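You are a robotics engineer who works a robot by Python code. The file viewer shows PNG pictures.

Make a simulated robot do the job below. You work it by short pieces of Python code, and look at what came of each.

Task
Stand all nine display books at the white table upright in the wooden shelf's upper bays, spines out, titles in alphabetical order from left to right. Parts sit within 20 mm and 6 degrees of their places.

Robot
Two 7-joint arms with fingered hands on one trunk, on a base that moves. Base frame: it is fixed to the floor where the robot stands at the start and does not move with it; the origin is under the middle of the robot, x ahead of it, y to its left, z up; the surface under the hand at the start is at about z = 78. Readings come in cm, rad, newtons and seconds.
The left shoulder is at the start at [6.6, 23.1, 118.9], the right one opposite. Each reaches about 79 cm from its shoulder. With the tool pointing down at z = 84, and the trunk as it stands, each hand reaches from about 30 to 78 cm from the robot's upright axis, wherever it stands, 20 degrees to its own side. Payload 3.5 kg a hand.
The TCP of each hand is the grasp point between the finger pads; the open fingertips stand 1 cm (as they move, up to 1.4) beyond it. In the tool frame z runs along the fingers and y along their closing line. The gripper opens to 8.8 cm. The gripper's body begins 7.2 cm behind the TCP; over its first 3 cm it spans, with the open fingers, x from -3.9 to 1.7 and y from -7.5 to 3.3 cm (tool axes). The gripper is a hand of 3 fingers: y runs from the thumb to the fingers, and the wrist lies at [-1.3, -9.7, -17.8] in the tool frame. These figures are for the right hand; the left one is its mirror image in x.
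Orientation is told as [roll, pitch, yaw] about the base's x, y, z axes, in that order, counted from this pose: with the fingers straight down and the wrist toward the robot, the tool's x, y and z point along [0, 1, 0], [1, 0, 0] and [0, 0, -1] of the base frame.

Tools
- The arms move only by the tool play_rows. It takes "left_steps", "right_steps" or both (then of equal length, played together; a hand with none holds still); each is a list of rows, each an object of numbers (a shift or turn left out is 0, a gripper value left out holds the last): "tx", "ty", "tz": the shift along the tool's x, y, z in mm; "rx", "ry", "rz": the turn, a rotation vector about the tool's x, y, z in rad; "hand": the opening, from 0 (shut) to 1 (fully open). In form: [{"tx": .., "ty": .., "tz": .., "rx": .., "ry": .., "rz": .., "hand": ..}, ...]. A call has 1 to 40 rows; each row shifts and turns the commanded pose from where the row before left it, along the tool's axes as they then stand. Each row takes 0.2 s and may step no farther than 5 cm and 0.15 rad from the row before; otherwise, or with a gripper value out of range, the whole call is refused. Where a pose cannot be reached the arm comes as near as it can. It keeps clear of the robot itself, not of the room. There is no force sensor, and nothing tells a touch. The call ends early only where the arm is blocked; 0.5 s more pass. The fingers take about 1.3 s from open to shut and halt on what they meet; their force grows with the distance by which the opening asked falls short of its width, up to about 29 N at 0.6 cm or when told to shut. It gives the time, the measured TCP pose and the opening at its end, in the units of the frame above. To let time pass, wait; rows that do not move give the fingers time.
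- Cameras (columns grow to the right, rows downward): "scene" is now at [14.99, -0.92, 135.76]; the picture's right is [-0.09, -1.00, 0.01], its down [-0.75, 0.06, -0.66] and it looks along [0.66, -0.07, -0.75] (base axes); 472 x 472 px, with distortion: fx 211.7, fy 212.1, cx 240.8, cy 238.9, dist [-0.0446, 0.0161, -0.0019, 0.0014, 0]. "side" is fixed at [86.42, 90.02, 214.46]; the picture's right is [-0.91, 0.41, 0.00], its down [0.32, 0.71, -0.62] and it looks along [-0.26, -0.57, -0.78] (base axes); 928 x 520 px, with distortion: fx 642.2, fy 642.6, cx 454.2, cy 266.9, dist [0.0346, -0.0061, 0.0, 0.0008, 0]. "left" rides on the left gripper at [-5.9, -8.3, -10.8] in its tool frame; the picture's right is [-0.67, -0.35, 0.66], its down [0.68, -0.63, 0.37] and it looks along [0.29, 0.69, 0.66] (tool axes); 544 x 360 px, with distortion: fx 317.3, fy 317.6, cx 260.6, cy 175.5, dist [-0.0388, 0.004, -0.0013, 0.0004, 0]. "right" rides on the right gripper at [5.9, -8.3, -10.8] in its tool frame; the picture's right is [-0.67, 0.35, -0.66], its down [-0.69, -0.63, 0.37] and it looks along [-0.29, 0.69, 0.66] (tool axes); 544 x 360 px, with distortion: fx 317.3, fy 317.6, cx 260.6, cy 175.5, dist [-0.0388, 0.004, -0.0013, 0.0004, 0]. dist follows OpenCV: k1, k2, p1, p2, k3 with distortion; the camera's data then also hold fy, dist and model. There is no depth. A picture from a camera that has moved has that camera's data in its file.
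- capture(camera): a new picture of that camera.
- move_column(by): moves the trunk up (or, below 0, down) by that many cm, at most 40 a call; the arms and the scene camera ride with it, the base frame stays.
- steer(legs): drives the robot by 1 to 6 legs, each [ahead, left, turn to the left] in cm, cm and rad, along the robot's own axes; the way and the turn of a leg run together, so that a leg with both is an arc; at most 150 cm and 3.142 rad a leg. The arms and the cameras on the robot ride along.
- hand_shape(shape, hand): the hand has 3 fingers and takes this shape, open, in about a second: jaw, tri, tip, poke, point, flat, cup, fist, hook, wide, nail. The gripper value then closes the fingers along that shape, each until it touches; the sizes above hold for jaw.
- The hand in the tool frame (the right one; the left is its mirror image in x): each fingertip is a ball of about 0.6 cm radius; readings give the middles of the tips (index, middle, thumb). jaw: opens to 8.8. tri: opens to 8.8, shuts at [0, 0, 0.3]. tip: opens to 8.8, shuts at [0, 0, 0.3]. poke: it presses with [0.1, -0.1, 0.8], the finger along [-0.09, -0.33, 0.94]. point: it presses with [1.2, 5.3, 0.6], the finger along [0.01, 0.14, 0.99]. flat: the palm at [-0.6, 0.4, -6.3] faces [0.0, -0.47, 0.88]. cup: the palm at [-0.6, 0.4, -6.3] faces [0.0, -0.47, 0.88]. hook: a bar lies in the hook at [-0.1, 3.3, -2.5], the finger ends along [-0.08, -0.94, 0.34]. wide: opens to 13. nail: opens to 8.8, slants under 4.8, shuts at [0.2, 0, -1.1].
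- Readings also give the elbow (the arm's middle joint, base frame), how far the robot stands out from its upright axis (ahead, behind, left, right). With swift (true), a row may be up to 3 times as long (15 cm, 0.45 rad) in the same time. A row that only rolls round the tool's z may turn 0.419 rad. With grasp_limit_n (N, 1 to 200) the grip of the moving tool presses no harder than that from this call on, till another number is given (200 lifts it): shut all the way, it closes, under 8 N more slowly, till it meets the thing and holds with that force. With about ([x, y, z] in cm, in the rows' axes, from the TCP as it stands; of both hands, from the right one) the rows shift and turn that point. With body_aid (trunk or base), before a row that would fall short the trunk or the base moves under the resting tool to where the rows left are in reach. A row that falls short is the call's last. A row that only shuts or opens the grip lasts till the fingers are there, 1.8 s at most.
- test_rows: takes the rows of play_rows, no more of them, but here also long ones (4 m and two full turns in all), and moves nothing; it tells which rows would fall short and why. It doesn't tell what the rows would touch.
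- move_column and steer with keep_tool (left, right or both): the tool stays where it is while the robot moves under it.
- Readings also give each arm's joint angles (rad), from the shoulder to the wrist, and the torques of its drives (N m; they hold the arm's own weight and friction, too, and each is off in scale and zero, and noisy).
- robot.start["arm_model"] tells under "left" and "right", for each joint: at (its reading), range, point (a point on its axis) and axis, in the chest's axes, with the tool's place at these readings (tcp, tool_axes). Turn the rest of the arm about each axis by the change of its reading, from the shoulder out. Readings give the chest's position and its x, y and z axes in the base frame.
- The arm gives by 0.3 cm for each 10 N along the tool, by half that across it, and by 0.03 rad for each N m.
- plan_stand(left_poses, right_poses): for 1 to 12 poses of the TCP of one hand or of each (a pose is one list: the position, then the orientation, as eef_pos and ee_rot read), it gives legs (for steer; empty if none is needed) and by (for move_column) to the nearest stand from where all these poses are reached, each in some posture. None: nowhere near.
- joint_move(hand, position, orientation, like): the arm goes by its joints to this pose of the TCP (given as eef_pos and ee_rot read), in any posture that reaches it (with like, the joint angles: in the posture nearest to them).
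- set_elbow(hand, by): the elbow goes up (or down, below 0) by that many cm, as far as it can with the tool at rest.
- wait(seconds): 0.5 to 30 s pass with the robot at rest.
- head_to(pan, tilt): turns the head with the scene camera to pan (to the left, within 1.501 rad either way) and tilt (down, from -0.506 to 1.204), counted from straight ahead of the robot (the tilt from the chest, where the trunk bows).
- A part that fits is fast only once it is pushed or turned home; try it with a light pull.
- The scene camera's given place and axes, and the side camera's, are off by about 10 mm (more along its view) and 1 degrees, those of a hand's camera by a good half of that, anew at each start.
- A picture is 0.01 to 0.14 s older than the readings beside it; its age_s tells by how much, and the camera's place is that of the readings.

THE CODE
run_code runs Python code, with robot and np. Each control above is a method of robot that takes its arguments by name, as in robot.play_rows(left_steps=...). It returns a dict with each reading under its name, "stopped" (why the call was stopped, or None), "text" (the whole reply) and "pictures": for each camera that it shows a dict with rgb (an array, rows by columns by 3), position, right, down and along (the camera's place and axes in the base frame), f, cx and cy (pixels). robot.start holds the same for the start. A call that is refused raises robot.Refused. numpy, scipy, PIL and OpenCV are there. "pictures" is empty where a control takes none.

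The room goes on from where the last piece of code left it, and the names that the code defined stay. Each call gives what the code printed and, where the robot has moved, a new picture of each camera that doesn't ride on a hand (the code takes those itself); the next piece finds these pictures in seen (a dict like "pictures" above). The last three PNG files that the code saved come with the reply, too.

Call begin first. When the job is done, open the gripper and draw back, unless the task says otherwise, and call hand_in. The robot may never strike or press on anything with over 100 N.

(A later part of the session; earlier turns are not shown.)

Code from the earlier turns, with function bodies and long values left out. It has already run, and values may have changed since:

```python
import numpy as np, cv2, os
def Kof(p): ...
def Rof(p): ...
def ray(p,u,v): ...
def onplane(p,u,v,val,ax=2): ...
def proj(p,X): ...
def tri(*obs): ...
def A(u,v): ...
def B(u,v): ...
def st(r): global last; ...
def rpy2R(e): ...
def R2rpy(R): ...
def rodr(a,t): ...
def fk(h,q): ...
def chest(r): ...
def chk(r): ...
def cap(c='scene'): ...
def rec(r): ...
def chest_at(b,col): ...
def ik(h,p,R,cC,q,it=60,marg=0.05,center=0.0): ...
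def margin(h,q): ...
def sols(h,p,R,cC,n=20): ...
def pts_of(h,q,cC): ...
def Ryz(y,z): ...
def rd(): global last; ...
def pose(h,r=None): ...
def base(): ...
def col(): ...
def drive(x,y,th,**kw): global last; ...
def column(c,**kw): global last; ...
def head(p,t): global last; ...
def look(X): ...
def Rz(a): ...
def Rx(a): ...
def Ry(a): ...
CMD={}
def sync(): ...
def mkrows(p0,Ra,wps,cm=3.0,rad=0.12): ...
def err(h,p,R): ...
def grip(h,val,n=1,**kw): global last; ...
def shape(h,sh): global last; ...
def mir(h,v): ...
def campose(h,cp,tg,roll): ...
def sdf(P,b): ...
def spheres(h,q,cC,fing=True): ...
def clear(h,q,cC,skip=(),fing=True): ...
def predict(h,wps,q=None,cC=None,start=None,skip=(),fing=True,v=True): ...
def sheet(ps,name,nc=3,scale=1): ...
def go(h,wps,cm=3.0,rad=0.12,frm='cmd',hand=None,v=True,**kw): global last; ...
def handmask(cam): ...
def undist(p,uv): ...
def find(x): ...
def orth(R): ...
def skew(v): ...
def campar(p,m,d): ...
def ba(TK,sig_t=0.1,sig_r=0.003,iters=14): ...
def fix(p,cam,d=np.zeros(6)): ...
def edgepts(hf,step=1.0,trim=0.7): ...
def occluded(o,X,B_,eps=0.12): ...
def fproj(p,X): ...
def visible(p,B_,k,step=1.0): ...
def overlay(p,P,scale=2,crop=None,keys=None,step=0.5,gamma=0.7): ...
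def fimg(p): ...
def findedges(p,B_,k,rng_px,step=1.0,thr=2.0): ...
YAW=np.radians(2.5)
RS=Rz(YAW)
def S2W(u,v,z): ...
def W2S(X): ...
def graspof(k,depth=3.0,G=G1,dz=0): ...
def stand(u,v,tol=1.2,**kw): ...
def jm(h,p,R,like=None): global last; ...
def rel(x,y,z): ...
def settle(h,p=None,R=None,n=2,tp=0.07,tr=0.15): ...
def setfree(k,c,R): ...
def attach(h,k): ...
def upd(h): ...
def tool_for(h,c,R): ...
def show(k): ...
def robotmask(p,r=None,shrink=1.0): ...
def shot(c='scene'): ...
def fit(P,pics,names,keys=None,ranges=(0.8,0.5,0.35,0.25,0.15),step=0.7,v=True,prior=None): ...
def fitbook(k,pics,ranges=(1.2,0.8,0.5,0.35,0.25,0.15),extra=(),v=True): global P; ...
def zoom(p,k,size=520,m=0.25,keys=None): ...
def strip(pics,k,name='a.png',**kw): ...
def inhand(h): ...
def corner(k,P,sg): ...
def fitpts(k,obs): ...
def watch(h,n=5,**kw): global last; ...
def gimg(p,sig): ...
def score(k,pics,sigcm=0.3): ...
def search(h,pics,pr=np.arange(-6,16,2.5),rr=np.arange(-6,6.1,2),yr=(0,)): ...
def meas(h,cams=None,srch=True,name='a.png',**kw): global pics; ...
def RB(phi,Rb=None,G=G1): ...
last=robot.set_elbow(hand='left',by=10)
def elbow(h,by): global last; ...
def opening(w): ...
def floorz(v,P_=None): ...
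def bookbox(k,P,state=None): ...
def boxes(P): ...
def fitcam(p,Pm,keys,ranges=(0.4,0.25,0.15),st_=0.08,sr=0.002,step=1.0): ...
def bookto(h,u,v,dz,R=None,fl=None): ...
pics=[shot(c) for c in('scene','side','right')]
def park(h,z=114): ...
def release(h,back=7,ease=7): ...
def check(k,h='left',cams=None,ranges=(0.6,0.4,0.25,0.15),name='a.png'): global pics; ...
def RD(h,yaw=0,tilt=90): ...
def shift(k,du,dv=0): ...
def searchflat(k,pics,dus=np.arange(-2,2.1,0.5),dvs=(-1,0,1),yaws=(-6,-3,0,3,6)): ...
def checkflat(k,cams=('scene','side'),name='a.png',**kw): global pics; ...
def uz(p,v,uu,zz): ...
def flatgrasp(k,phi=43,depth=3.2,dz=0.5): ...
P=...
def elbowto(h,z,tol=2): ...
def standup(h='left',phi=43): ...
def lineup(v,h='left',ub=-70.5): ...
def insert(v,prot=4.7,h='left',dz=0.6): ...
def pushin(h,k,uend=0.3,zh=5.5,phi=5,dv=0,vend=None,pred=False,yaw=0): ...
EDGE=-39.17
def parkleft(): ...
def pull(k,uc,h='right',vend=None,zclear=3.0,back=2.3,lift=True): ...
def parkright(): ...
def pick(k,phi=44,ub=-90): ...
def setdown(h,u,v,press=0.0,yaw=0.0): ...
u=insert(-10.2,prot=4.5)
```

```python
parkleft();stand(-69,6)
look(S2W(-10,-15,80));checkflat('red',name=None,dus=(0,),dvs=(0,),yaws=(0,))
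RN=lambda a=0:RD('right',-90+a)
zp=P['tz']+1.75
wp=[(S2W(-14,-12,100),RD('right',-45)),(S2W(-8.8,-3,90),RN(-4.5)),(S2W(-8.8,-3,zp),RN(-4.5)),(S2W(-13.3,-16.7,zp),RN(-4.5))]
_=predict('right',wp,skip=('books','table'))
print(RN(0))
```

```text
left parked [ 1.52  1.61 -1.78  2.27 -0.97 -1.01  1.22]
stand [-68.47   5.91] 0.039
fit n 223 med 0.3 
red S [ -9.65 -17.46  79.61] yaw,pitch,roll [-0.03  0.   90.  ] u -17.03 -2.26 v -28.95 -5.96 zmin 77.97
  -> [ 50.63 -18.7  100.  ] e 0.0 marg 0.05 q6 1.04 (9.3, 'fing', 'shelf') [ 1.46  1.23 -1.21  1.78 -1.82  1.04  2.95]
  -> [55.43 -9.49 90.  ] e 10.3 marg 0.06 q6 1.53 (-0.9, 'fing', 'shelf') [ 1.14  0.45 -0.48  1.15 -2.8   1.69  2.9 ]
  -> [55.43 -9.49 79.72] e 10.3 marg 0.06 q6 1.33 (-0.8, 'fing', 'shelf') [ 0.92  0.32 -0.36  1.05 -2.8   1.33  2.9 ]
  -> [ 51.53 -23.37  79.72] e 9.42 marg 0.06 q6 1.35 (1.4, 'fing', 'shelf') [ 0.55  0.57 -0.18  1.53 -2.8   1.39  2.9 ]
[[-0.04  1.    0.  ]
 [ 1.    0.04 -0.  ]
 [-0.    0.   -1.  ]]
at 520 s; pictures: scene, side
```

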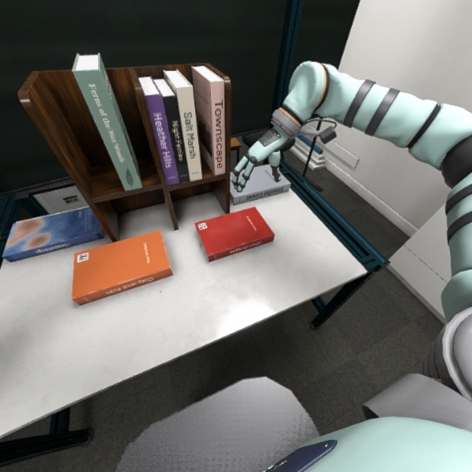

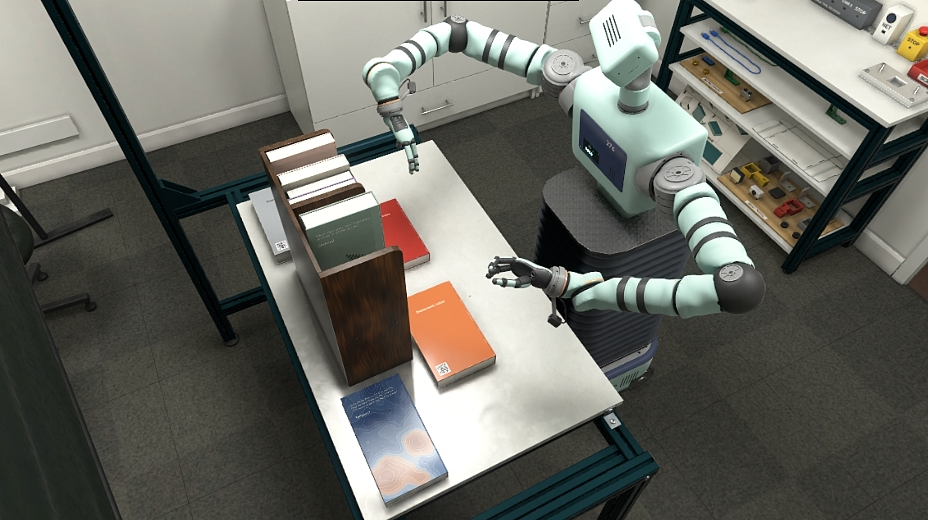

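```python
cC=chest(last)
wp=[(S2W(-8.8,-3,90),RN(-4.5)),(S2W(-8.8,-3,zp),RN(-4.5)),(S2W(-13.3,-16.7,zp),RN(-4.5)),(S2W(-13.3,-15,92),RN(-4.5)),(S2W(-8,-29,90),RD('right')),(S2W(-4.5,-29.5,zp),RD('right')),(S2W(-20,-29.5,zp),RD('right'))]
for q in sols('right',S2W(-17,-8,100),RN(),cC,12)[:3]:
    print(q);predict('right',wp,q=q,start=(S2W(-17,-8,100),RN()),skip=('books','table'))
```

```text
[ 1.26  0.95 -0.87  2.03  1.53 -1.94  1.83]
  -> [55.43 -9.49 90.  ] e 0.0 marg 0.58 q6 1.7 (2.6, 'fing', 'shelf') [ 1.21  0.62 -0.97  1.56  1.15 -1.7   1.67]
  -> [55.43 -9.49 79.72] e 0.0 marg 0.94 q6 1.44 (2.6, 'fing', 'shelf') [ 1.09  0.54 -1.06  1.4   0.9  -1.44  1.61]
  -> [ 51.53 -23.37  79.72] e 0.0 marg 0.79 q6 1.3 (3.7, 'fing', 'shelf') [ 0.9   0.94 -1.01  1.72  0.92 -1.3   1.53]
  -> [ 51.46 -21.67  92.  ] e 0.0 marg 0.62 q6 1.38 (7.1, 'fing', 'shelf') [ 1.09  1.04 -0.93  1.89  1.26 -1.6   1.62]
  -> [ 57.36 -35.43  90.  ] e 0.17 marg 0.13 q6 1.1 (5.8, 'fing', 'shelf') [ 1.4   0.7  -0.77  0.16  2.46 -2.04 -1.18]
  -> [ 60.88 -35.77  79.72] e 4.16 marg 0.13 q6 1.54 (6.5, 'fing', 'shelf') [ 1.26  0.73 -1.25  0.34  2.7  -1.54 -1.46]
  -> [ 45.4  -36.45  79.72] e 1.71 marg 0.13 q6 1.31 (9.0, 'fing', 'shelf') [ 0.99  1.21 -1.2   1.23  2.63 -1.31 -1.3 ]
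[ 1.86  1.12 -1.63  2.04 -2.42  1.35 -2.03]
  -> [55.43 -9.49 90.  ] e 0.0 marg 0.35 q6 1.24 (2.6, 'fing', 'shelf') [ 1.68  0.74 -1.67  1.57 -2.51  1.24 -1.96]
  -> [55.43 -9.49 79.72] e 0.0 marg 0.2 q6 1.11 (2.6, 'fing', 'shelf') [ 1.5   0.62 -1.7   1.4  -2.66  1.11 -1.84]
  -> [ 51.53 -23.37  79.72] e 0.0 marg 0.1 q6 0.99 (3.7, 'fing', 'shelf') [ 1.41  1.03 -1.74  1.73 -2.77  0.99 -1.79]
  -> [ 51.46 -21.67  92.  ] e 0.0 marg 0.15 q6 1.03 (7.1, 'fing', 'shelf') [ 1.68  1.16 -1.72  1.9  -2.52  1.14 -1.97]
  -> [ 57.36 -35.43  90.  ] e 15.25 marg 0.06 q6 0.02 (5.1, 'fing', 'shelf') [ 1.7   1.35 -2.06  1.73 -2.37  0.02 -2.95]
  -> [ 60.88 -35.77  79.72] e 15.67 marg 0.06 q6 0.1 (6.6, 'fing', 'shelf') [ 1.43  0.76 -2.14  0.45 -2.79 -1.37 -1.66]
  -> [ 45.4  -36.45  79.72] e 1.94 marg 0.06 q6 1.06 (9.1, 'fing', 'shelf') [ 1.63  1.11 -2.38  1.22 -2.8  -1.06 -1.91]
[ 0.89 -0.25  0.19  2.01  0.74 -2.66  1.01]
  -> [55.43 -9.49 90.  ] e 0.0 marg 0.25 q6 1.98 (2.6, 'fing', 'shelf') [ 0.87  0.01 -0.14  1.54  0.54 -1.98  1.08]
  -> [55.43 -9.49 79.72] e 0.0 marg 0.44 q6 1.61 (2.6, 'fing', 'shelf') [ 0.75  0.08 -0.3   1.38  0.42 -1.61  1.05]
  -> [ 51.53 -23.37  79.72] e 0.0 marg 0.54 q6 1.64 (3.7, 'fing', 'shelf') [ 0.5   0.31 -0.14  1.7   0.64 -1.66  0.88]
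  -> [ 51.46 -21.67  92.  ] e 0.0 marg 0.6 q6 1.79 (7.1, 'fing', 'shelf') [ 0.7   0.2   0.01  1.87  0.86 -2.21  1.05]
  -> [ 57.36 -35.43  90.  ] e 0.17 marg 0.15 q6 1.99 (5.8, 'fing', 'shelf') [ 1.36  0.63  0.12  0.19  1.64 -2.16 -1.12]
  -> [ 60.88 -35.77  79.72] e 4.08 marg 0.22 q6 1.82 (6.5, 'fing', 'shelf') [ 1.2   0.53  0.34  0.26  1.27 -1.82 -1.38]
  -> [ 45.4  -36.45  79.72] e 1.64 marg 0.12 q6 1.97 (8.9, 'fing', 'shelf') [ 0.67  0.39  0.47  1.21  1.97 -2.74 -0.52]
at 520 s; pictures: none, as the robot has not moved
```

```python
stand(-84,6)
p=rel(50,-20,106);q,e=ik('right',p,RN(),chest(last),[1.26,0.95,-0.87,2.03,1.53,-1.94,1.83]);print(q,e)
jm('right',p,RN(),q)
stand(-69,6)
go('right',[(S2W(-15,-5,96),RN(-4.5)),(S2W(-9.3,-3,88),RN(-4.5))],cm=3,hand=1.0);settle('right',n=1)
go('right',(S2W(-9.3,-3,zp),RN(-4.5)),cm=1);settle('right',n=1)
look(S2W(-10,-15,80));checkflat('red',dus=(0,),dvs=(0,),yaws=(0,))
```

```text
stand [-84.45   6.33] 0.04
[ 1.28  1.17 -0.74  2.1   1.73 -1.94  1.74] 9.990363338293353e-05
jm right err [-0.04  0.11  0.1 ] [-0.06 -0.    0.08] q [ 1.28  1.18 -0.72  2.11  1.74 -1.95  1.74] el [9.05, -48.28, 115.32]
stand [-69.8    5.76] 0.039
right at [54.8  -9.59 88.1 ] err [-0.13 -0.08  0.1 ] [-0.   -0.11  0.05] gap 8.6 q [ 1.2   0.62 -1.01  1.54  1.1  -1.65  1.68] col 22.6
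right settled S [-9.26 -3.22 88.01] err [ 0.05 -0.22  0.01] [ 0.11 -0.23  0.05] q [ 1.2   0.62 -1.01  1.53  1.1  -1.64  1.67]
right at [54.89 -9.28 79.7 ] err [-0.04  0.23 -0.02] [ 0.   -0.    0.05] gap 8.6 q [ 1.1   0.53 -1.07  1.39  0.9  -1.44  1.62] col 22.6
right settled S [-9.31 -3.06 79.76] err [-0.01 -0.06  0.04] [ 0.   -0.    0.05] q [ 1.1   0.54 -1.07  1.4   0.9  -1.44  1.62]
fit n 72 med 0.45 
red S [ -9.63 -17.47  79.61] yaw,pitch,roll [ 0.02  0.   90.  ] u -17.01 -2.25 v -28.96 -5.97 zmin 77.97
at 534 s; pictures: scene, side, a.png
```

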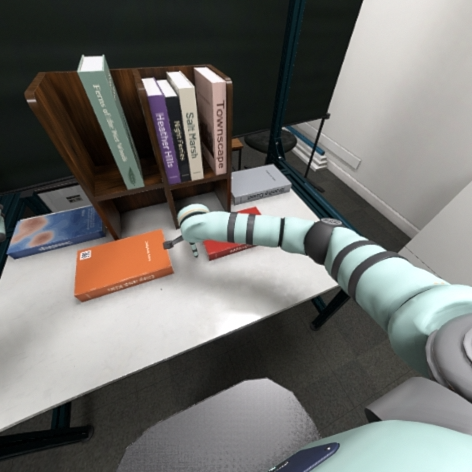

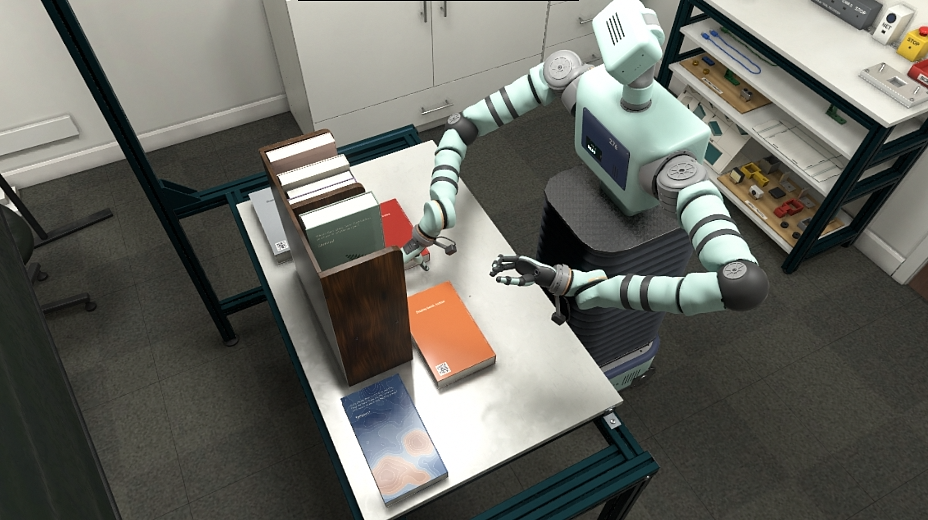

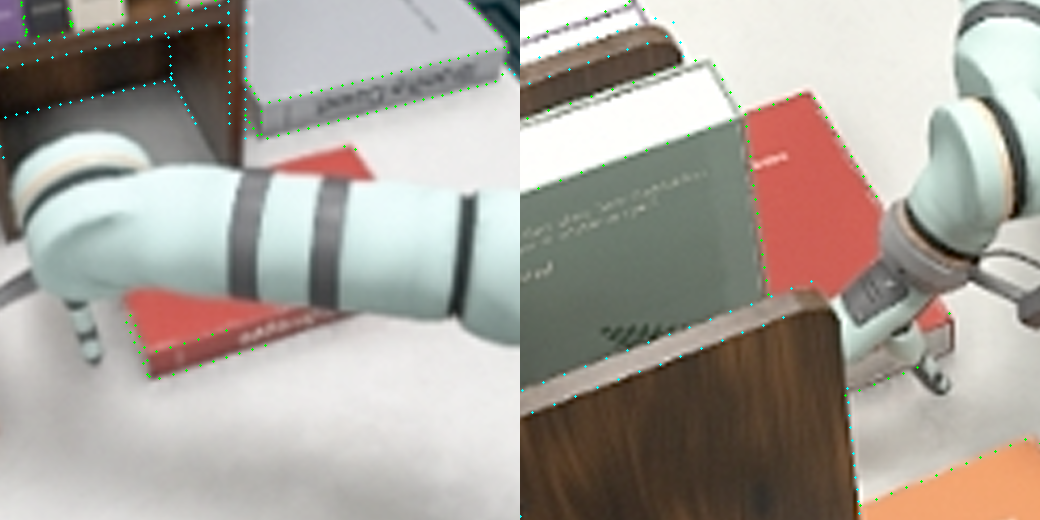

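```python
R=RN(5)
go('right',[(S2W(-9.3,-3.3,zp),R),(S2W(-9.3,-4.9,zp),R)],cm=0.6,rad=0.06)
go('right',(S2W(-13.3,-16.9,zp),R),cm=0.7)
go('right',[(S2W(-13.3,-15.5,zp),R),(S2W(-14,-15,94),R),(S2W(-18,-8,100),R)],cm=2,v=False)
shift('red',-3.5,-12);checkflat('red',dus=np.arange(-1,3.6,1),dvs=(-0.5,0.5),yaws=(-8,-4,0,4,8))
```

```text
right at [ 54.9  -11.6   79.78] err [-0.11 -0.19  0.06] [ 0.07 -0.11  0.01] gap 8.6 q [ 1.08  0.63 -1.07  1.44  0.93 -1.28  1.38] col 22.6
right at [ 51.6  -23.74  79.73] err [ 0.06 -0.17  0.01] [0.06 0.01 0.01] gap 8.6 q [ 0.92  0.98 -1.03  1.69  0.96 -1.13  1.29] col 22.6
fit n 228 med 0.21 
red S [-13.04 -29.59  79.61] yaw,pitch,roll [-0.82  0.   90.  ] u -20.58 -5.5 v -41.18 -18.0 zmin 77.97
at 543 s; pictures: scene, side, a.png
```

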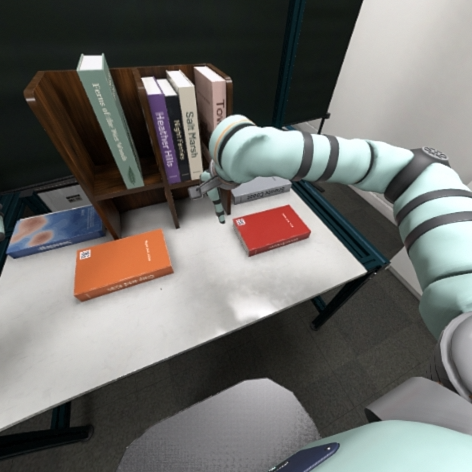

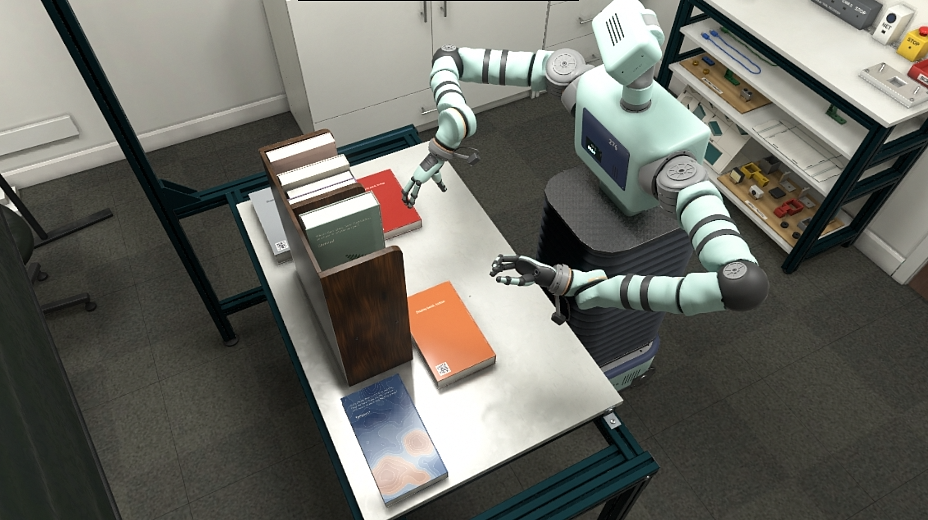

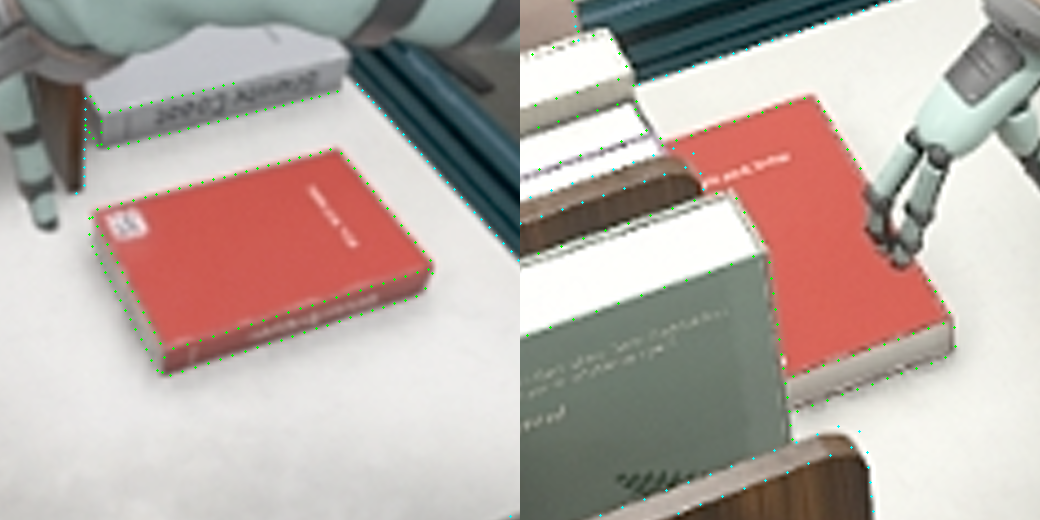

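```python
go('right',(rel(50,-18,100),RN(0)),cm=3,v=False)
stand(-69,27)
look(S2W(-10,20,80));checkflat('orange',name=None,dus=(0,),dvs=(0,),yaws=(0,))
R=RN(-2.5)
wp=[(S2W(-12,2.6,90),R),(S2W(-8.8,2.6,86),R),(S2W(-8.8,2.6,zp),R),(S2W(-8.8,4.2,zp),R),(S2W(-15,22.3,zp),R)]
predict('right',wp,skip=('books','table'))
go('right',wp[:2],cm=2.5,v=False);settle('right',n=1)
go('right',wp[2:4],cm=0.8);go('right',wp[4],cm=0.7)
go('right',[(S2W(-15,21,zp),R),(S2W(-16,20,94),R),(rel(50,-20,100),R)],cm=2,v=False)
shift('orange',-5.5,18.2);checkflat('orange',dus=np.arange(-1,3.6,1),dvs=(-0.5,0.5),yaws=(-8,-4,0,4,8))
```

```text
stand [-68.83  27.66] 0.045
fit n 297 med 0.31 
orange S [-9.53 17.51 79.91] yaw,pitch,roll [ 0.01  0.   90.  ] u -17.3 -1.77 v 5.04 29.97 zmin 77.97
  -> [51.99 -4.03 90.  ] e 0.0 marg 0.43 q6 1.37 (5.8, 'fing', 'shelf') [ 1.07  1.13 -0.98  1.82  1.21 -1.37  1.45]
  -> [55.18 -3.89 86.  ] e 0.0 marg 0.79 q6 1.26 (2.6, 'fing', 'shelf') [ 1.06  1.02 -1.01  1.62  1.13 -1.26  1.35]
  -> [55.18 -3.89 79.72] e 0.0 marg 0.94 q6 1.13 (2.6, 'fing', 'shelf') [ 0.98  0.93 -1.04  1.51  0.98 -1.13  1.32]
  -> [55.11 -2.29 79.72] e 0.0 marg 1.0 q6 1.16 (2.6, 'fing', 'shelf') [ 0.99  0.9  -1.05  1.52  0.97 -1.16  1.36]
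  -> [48.13 15.52 79.72] e 0.0 marg 0.87 q6 1.26 (3.8, 'fing', 'shelf') [ 1.05  0.53 -1.12  1.63  0.9  -1.63  1.82]
right settled S [-8.77  2.62 86.06] err [0.03 0.02 0.06] [-0.06  0.29 -0.11] q [ 1.06  1.02 -1.    1.64  1.14 -1.27  1.35]
right at [55.05 -2.39 79.68] err [-0.06 -0.1  -0.04] [-0.23 -0.29 -0.  ] gap 8.59 q [ 0.98  0.91 -1.03  1.54  0.96 -1.18  1.36] col 22.5
right at [48.03 15.56 79.66] err [-0.1   0.04 -0.06] [-0.23 -0.29 -0.  ] gap 7.97 q [ 1.04  0.53 -1.11  1.65  0.89 -1.66  1.83] col 22.5
fit n 333 med 0.29 
orange S [-14.76  35.98  79.91] yaw,pitch,roll [-0.88  0.   90.  ] u -22.72 -6.81 v 23.4 48.56 zmin 77.97
at 563 s; pictures: scene, side, a.png
```

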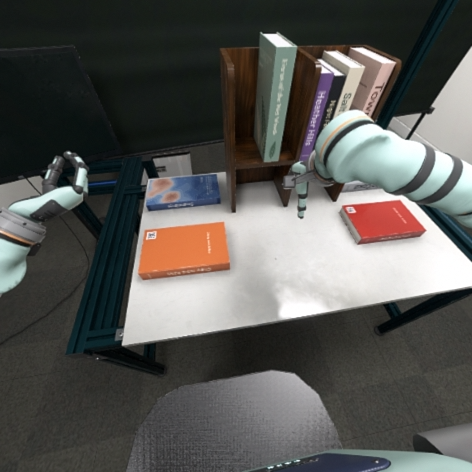

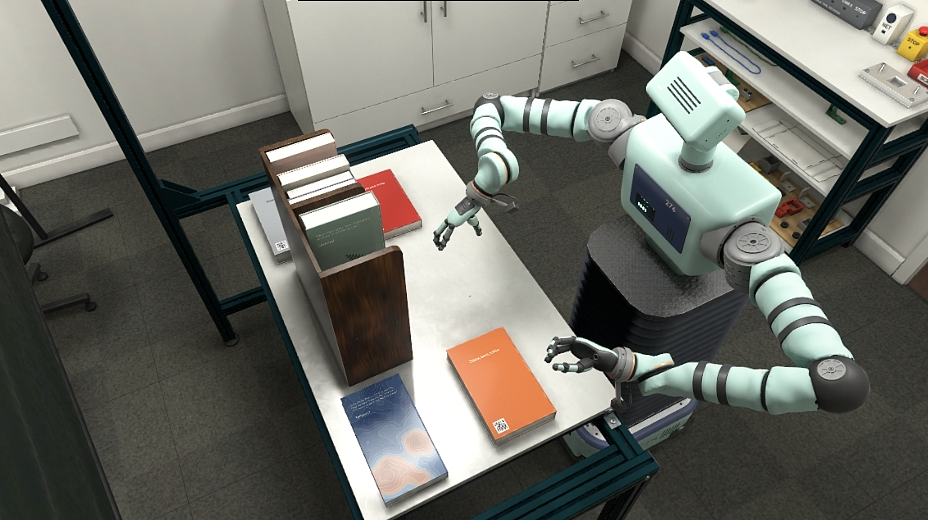

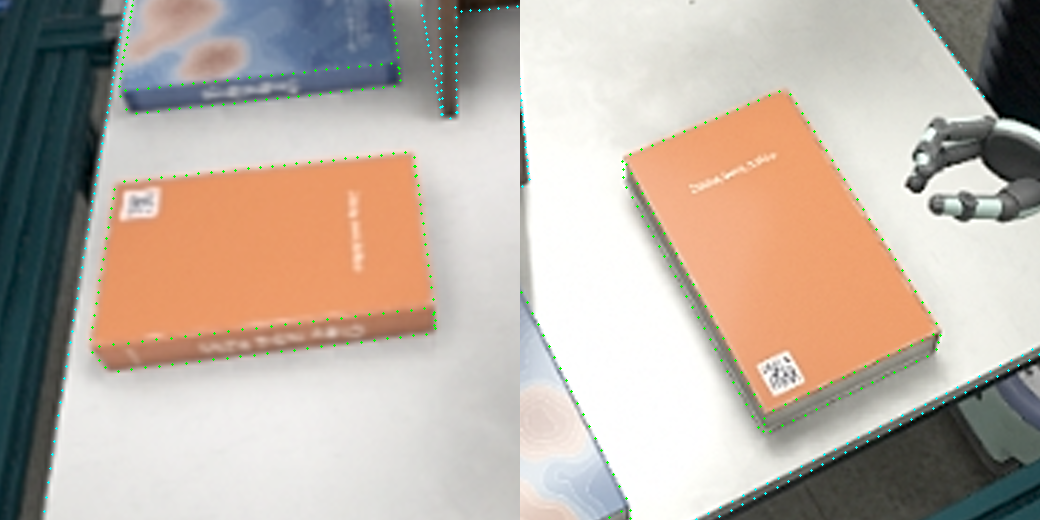

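```python
stand(-84,0)
QPULL=np.array([1.46,1.32,-1.11,1.51,-1.37,1.59,1.58])
jm('right',rel(51,-25,104),RD('right'),QPULL)
stand(-80,-20);stand(-67,-20)
S=W2S(bookbox('red',P)[0]);R=RD('right',-3,76)
_=predict('right',[(S2W(-4,S[1]-1,90),R),(S2W(-2.7,S[1],85),R),(S2W(-2.7,S[1],zp),R),(S2W(-20,S[1],zp),R)],skip=('books','table'))
```

```text
stand [-84.47   0.19] 0.044
jm right err [ 0.07 -0.03  0.07] [ 0.17  0.01 -0.2 ] q [ 1.43  1.32 -1.11  1.54 -1.36  1.57  1.6 ] el [7.87, -55.29, 119.82]
stand [-79.91 -19.75] 0.046
stand [-66.87 -20.01] 0.047
  -> [ 61.43 -36.84  90.  ] e 0.0 marg 1.01 q6 1.06 (5.5, 'fing', 'shelf') [ 1.36  0.76 -1.18  1.15 -1.56  1.06  1.75]
  -> [ 62.68 -35.78  85.  ] e 0.0 marg 0.93 q6 1.03 (4.0, 'fing', 'shelf') [ 1.32  0.63 -1.18  0.96 -1.54  1.03  1.63]
  -> [ 62.68 -35.78  79.72] e 0.0 marg 0.77 q6 0.99 (4.0, 'fing', 'shelf') [ 1.25  0.53 -1.17  0.81 -1.51  0.99  1.5 ]
  -> [ 45.4  -36.54  79.72] e 0.0 marg 0.56 q6 0.69 (6.3, 'fing', 'shelf') [ 1.09  0.96 -1.32  1.83 -2.03  0.69  2.44]
at 574 s; pictures: scene, side
```

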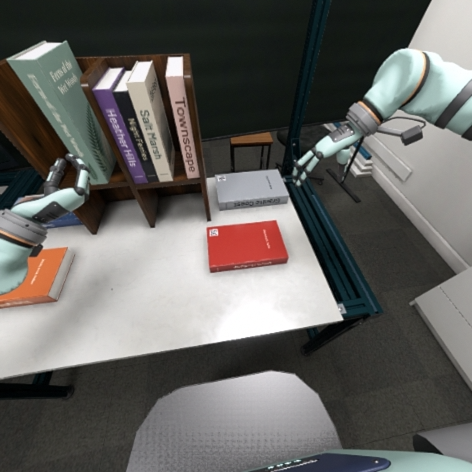

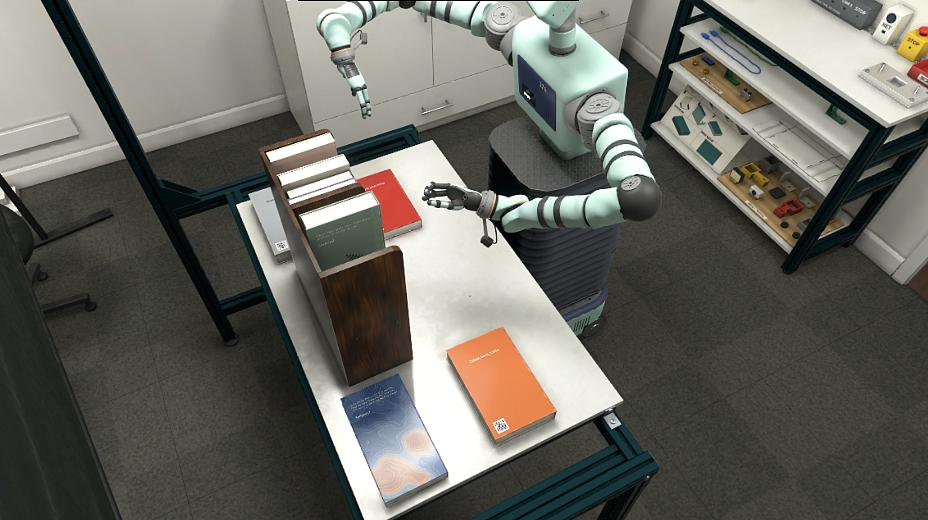

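```python
def pull1(k,uc,h='right',tilt=76,vend=None,zp_=None,back=2.9,off=1.6,lift=True):
    c,R_,hf=bookbox(k,P);S=W2S(c);yawb=np.degrees(P[k+'.yaw']-YAW);sg=1 if h=='right' else -1;zt=P['tz']+2*hf[1];z=zp_ or P['tz']+1.85
    R=RD(h,-2.5*sg+yawb,tilt);R1=RD(h,-2.5*sg,tilt);ue=S[0]+hf[0];v1=S[1] if vend is None else vend
    go(h,[(S2W(ue+back-1.5,S[1],zt+8),R),(S2W(ue+back,S[1],zt+3),R)],cm=2.5,hand=1.0,v=False);settle(h,n=1)
    go(h,(S2W(ue+back,S[1],z),R),cm=0.8,v=False)
    go(h,(S2W(ue+off-0.5,S[1],z),R),cm=0.5,v=False)
    go(h,(S2W(uc+hf[0]+off,v1,z),R1),cm=0.8,rad=0.03)
    c=S2W(uc,v1,0);P[k+'.x']=c[0];P[k+'.y']=c[1];P[k+'.yaw']=YAW
    if lift:
        p=CMD[h][0];go(h,[(p+RS@[1.2,0,0],R1),(p+RS@[1.2,0,14],R1)],cm=2,v=False)
pull1('red',-28);
stand(-78,-26);look(S2W(-30,-30,80));go('right',(rel(53,-20,100),RD('right')),cm=3,v=False)
checkflat('red',dus=(-1,-0.5,0,0.5,1),dvs=(-0.5,0.5),yaws=(-4,-2,0,2,4),name='b.png')
pull('red',EDGE-5.1+P['red.W']/2);parkright()
checkflat('red',dus=(-0.5,0,0.5),dvs=(0,),yaws=(-2,0,2))
```

```text
right settled S [ -2.64 -29.57  84.32] err [0.12 0.03 0.08] [-0.   -0.27  0.02] q [ 1.31  0.65 -1.17  1.01 -1.57  1.01  1.67]
right at [ 46.44 -36.6   79.68] err [ 0.06 -0.1  -0.14] [-0.17 -0.21  0.01] gap 8.11 q [ 1.07  0.96 -1.26  1.82 -2.02  0.75  2.37] col 22.0
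stand [-77.87 -25.92] 0.043
fit n 302 med 0.37 
red S [-27.84 -29.87  79.61] yaw,pitch,roll [ 0.42  0.   90.  ] u -35.3 -20.38 v -41.41 -18.32 zmin 77.97
right settled S [-18.36 -29.92  84.2 ] err [-0.19 -0.06 -0.04] [ 0.06 -0.17  0.11] q [ 1.38  0.54 -1.23  0.95 -1.52  1.19  1.75]
right at [ 36.51 -37.44  79.82] err [-0.47 -0.26  0.1 ] [-0.06 -0.23  0.13] gap 8.27 q [ 1.22  0.74 -1.29  1.53 -1.72  0.92  2.21] col 22.0
right parked [ 1.44  1.34 -1.09  1.56 -1.36  1.58  1.61]
fit n 280 med 0.54 
red S [-37.24 -29.83  79.61] yaw,pitch,roll [ 0.12  0.   90.  ] u -44.64 -29.84 v -41.33 -18.32 zmin 77.97
at 606 s; pictures: scene, side, b.png, a.png
```

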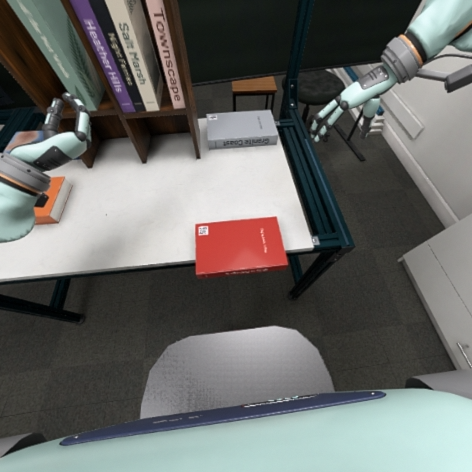

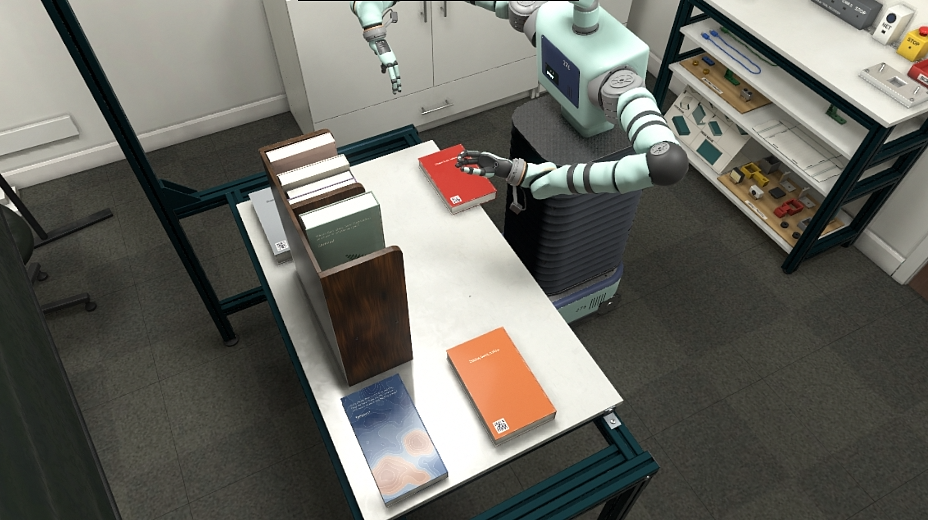

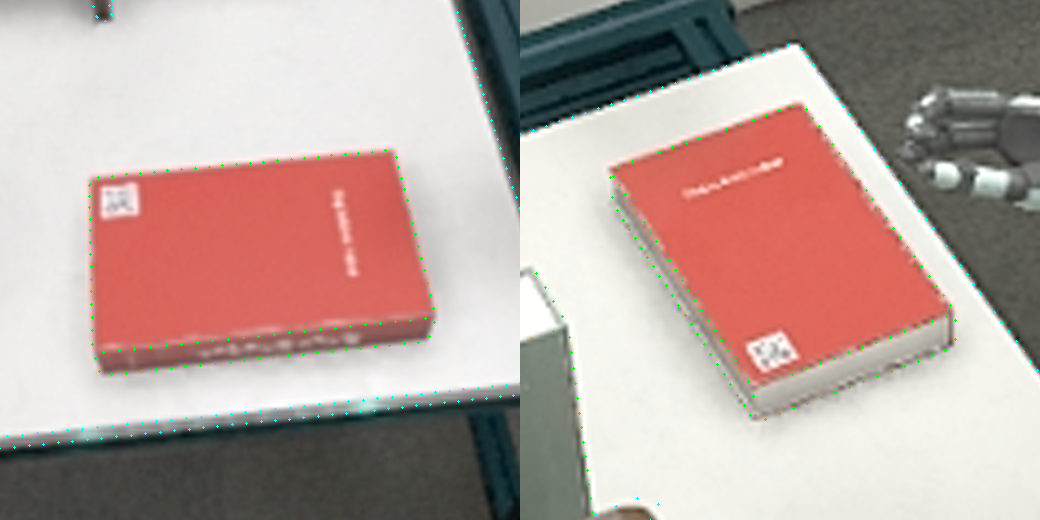

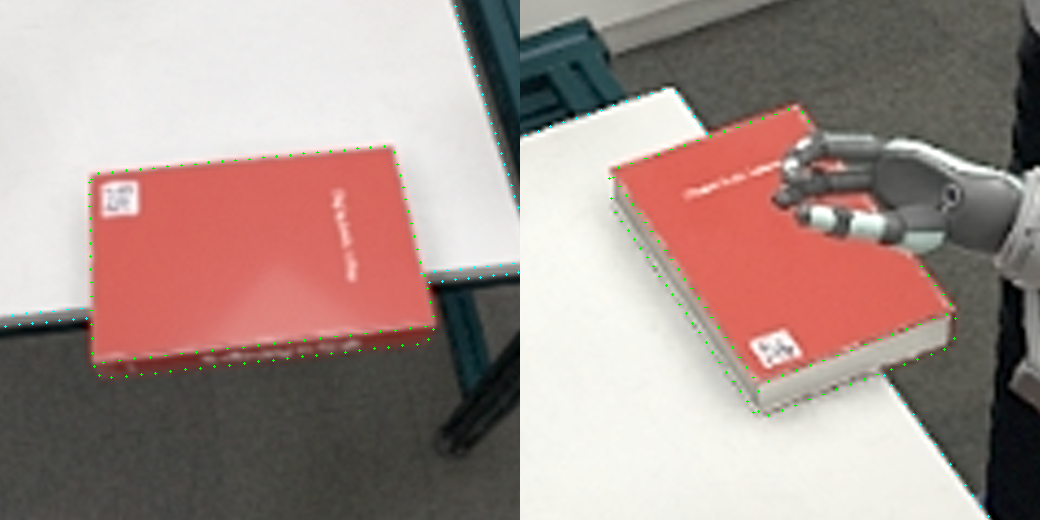

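```python
pick('red',44)
```

```text
stand [-89.81 -29.95] 0.046
depth 3.2
left settled S [-47.95 -30.34  79.66] err [-0.03 -0.01  0.05] [0.11 0.37 0.27] q [ 1.54  0.55 -2.2   2.06  0.06 -1.2  -0.68]
fit n 355 med 0.44 
red S [-37.28 -29.82  79.61] yaw,pitch,roll [-0.07  0.   90.  ] u -44.67 -29.89 v -41.32 -18.32 zmin 77.97
left settled S [-41.51 -30.31  79.34] err [-0.05  0.   -0.12] [-0.16 -0.   -0.17] q [ 1.6   0.56 -2.21  1.88 -0.06 -0.94 -0.66]
left gap 2.9 [-0.53  1.74  0.42  0.97  1.7   0.25  0.01 -2.68  0.19] None
618.7 2.67 [-0.48  1.51  0.39  1.01  1.56  0.44  0.02 -2.73  0.17] [-0.46 -0.42 -0.09]
619.0 2.62 [-0.48  1.51  0.39  1.01  1.56  0.44  0.02 -2.73  0.17] [-0.52 -0.38 -0.04]
left at [ 24.01 -38.08  81.35] err [ 0.02  0.12 -0.11] [-0.22 -0.    0.06] gap 2.58 q [ 1.66  0.58 -2.2   1.94 -0.01 -0.95 -0.68] col 22.0
620.8 2.57 [-0.48  1.51  0.39  0.93  1.55  0.33 -0.16 -2.73  0.22] [-0.59 -0.55 -0.1 ]
fit n 279 med 0.46 
red S [-37.11 -29.86  81.64] yaw,pitch,roll [-1.32  4.07 87.82] u -44.82 -29.41 v -41.57 -18.15 zmin 79.05
 in hand: centre [-3.24 -0.29  2.85] rot(book axes) deg [-3.41 42.87 -3.2 ] gap 2.57 [-0.48  1.51  0.39  0.93  1.55  0.33 -0.16 -2.73  0.22]
at 621 s; pictures: scene, side, b.png, a.png
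```

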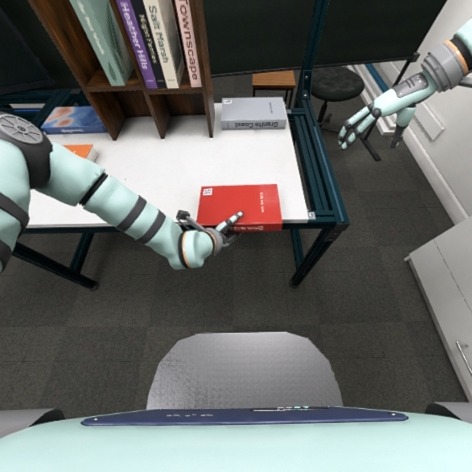

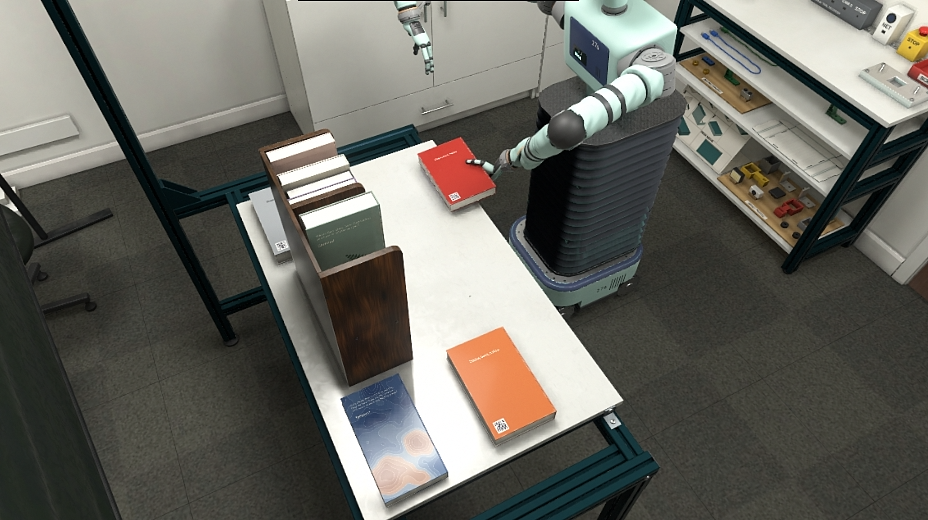

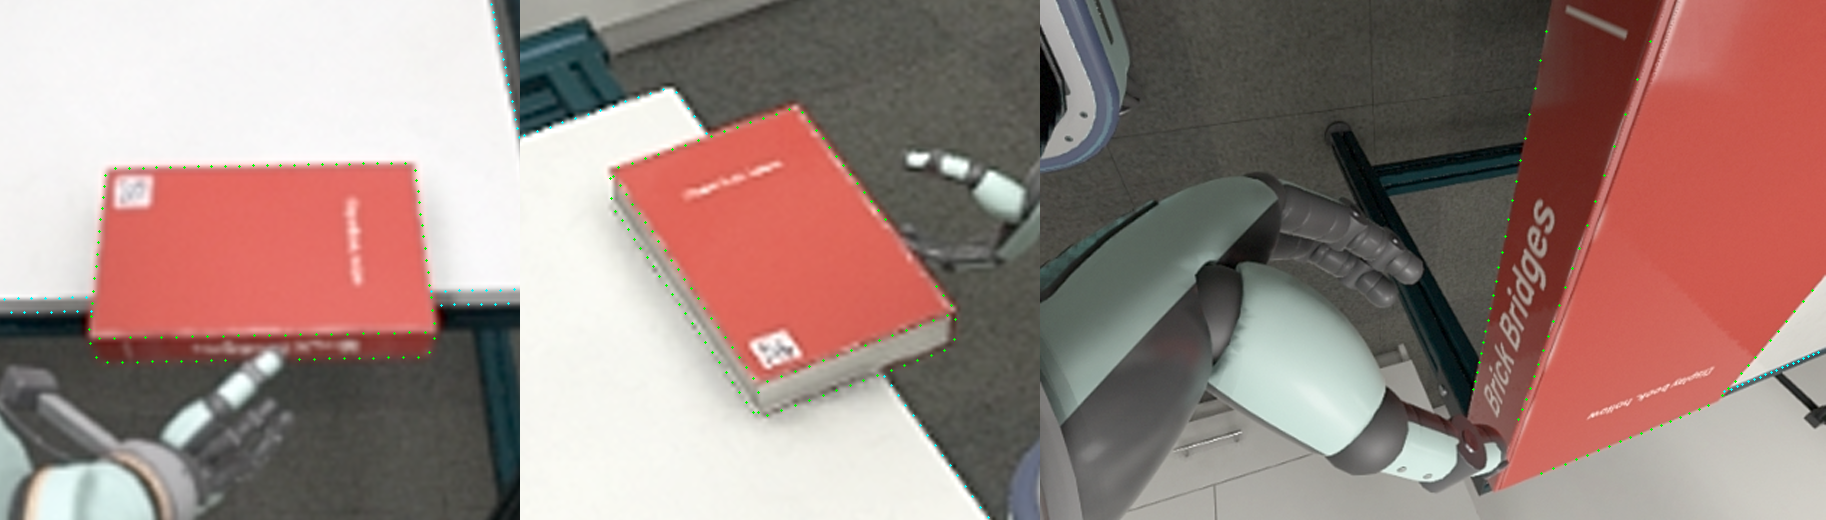

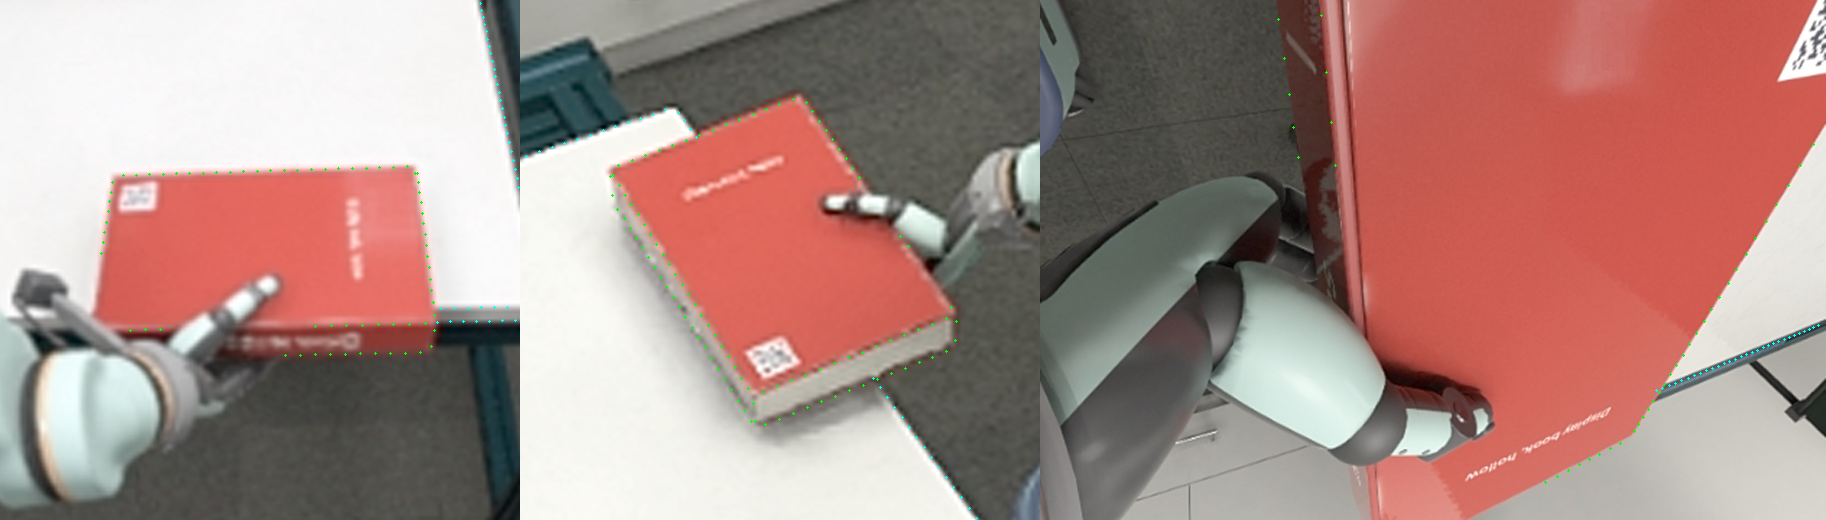

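```python
standup(phi=44);look(pose('left')[0])
meas('left',pr=np.arange(0,9,2),rr=(-2,0,2),yr=(0,2,4),name='b.png')
lineup(16.0)
```

```text
left at [ 28.04 -37.71  98.76] err [ 0.05  0.32 -0.24] [-0.07 -0.26  0.04] gap 2.58 q [ 1.4   0.93 -1.69  2.01 -0.79 -0.75 -0.07] col 22.0
elbow [7.92, -0.33, 113.69] [ 1.52  0.91 -1.84  2.   -0.77 -0.86  0.06] None
left at [ 32.73 -37.49 110.  ] err [-0.25  0.32  0.  ] [-0.39 -0.26 -0.16] gap 2.57 q [ 1.3   0.74 -1.44  1.77 -1.05 -1.17  0.76] col 22.0
elbow [10.13, -4.75, 112.47] [ 1.53  0.74 -1.74  1.77 -0.81 -1.45  0.92] None
fit n 281 med 0.6 
red S [-28.13 -29.75 109.18] yaw,pitch,roll [-1.62  1.13 -1.58] u -35.78 -20.48 v -31.9 -27.6 zmin 97.5
 in hand: centre [-3.57 -0.37  2.73] rot(book axes) deg [-1.87 45.22 -0.96] gap 2.57 [-0.48  1.51  0.39  0.91  1.51  0.44 -0.01 -2.74  0.26]
stand [-71.09  14.5 ] 0.039
red S [-13.73  16.15 110.51] yaw,pitch,roll [-0.18 -0.04 -0.17] u -21.12 -6.34 v 14.46 17.84 zmin 99.01
left settled S [-13.46  15.7  110.13] err [ 0.15  0.21 -0.09] [0.44 0.23 0.45] q [ 1.54  0.78 -1.75  1.8  -0.8  -1.44  0.88]
fit n 265 med 0.54 
red S [ -9.12  16.35 109.64] yaw,pitch,roll [ 0.87 -0.    0.42] u -16.52 -1.72 v 14.52 18.18 zmin 98.14
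 in hand: centre [-3.44 -0.37  2.81] rot(book axes) deg [-1.74 45.02 -0.55] gap 2.65 [-0.48  1.51  0.39  0.87  1.48  0.29  0.01 -2.7   0.2 ]
at 642 s; pictures: scene, side, b.png, a.png
```

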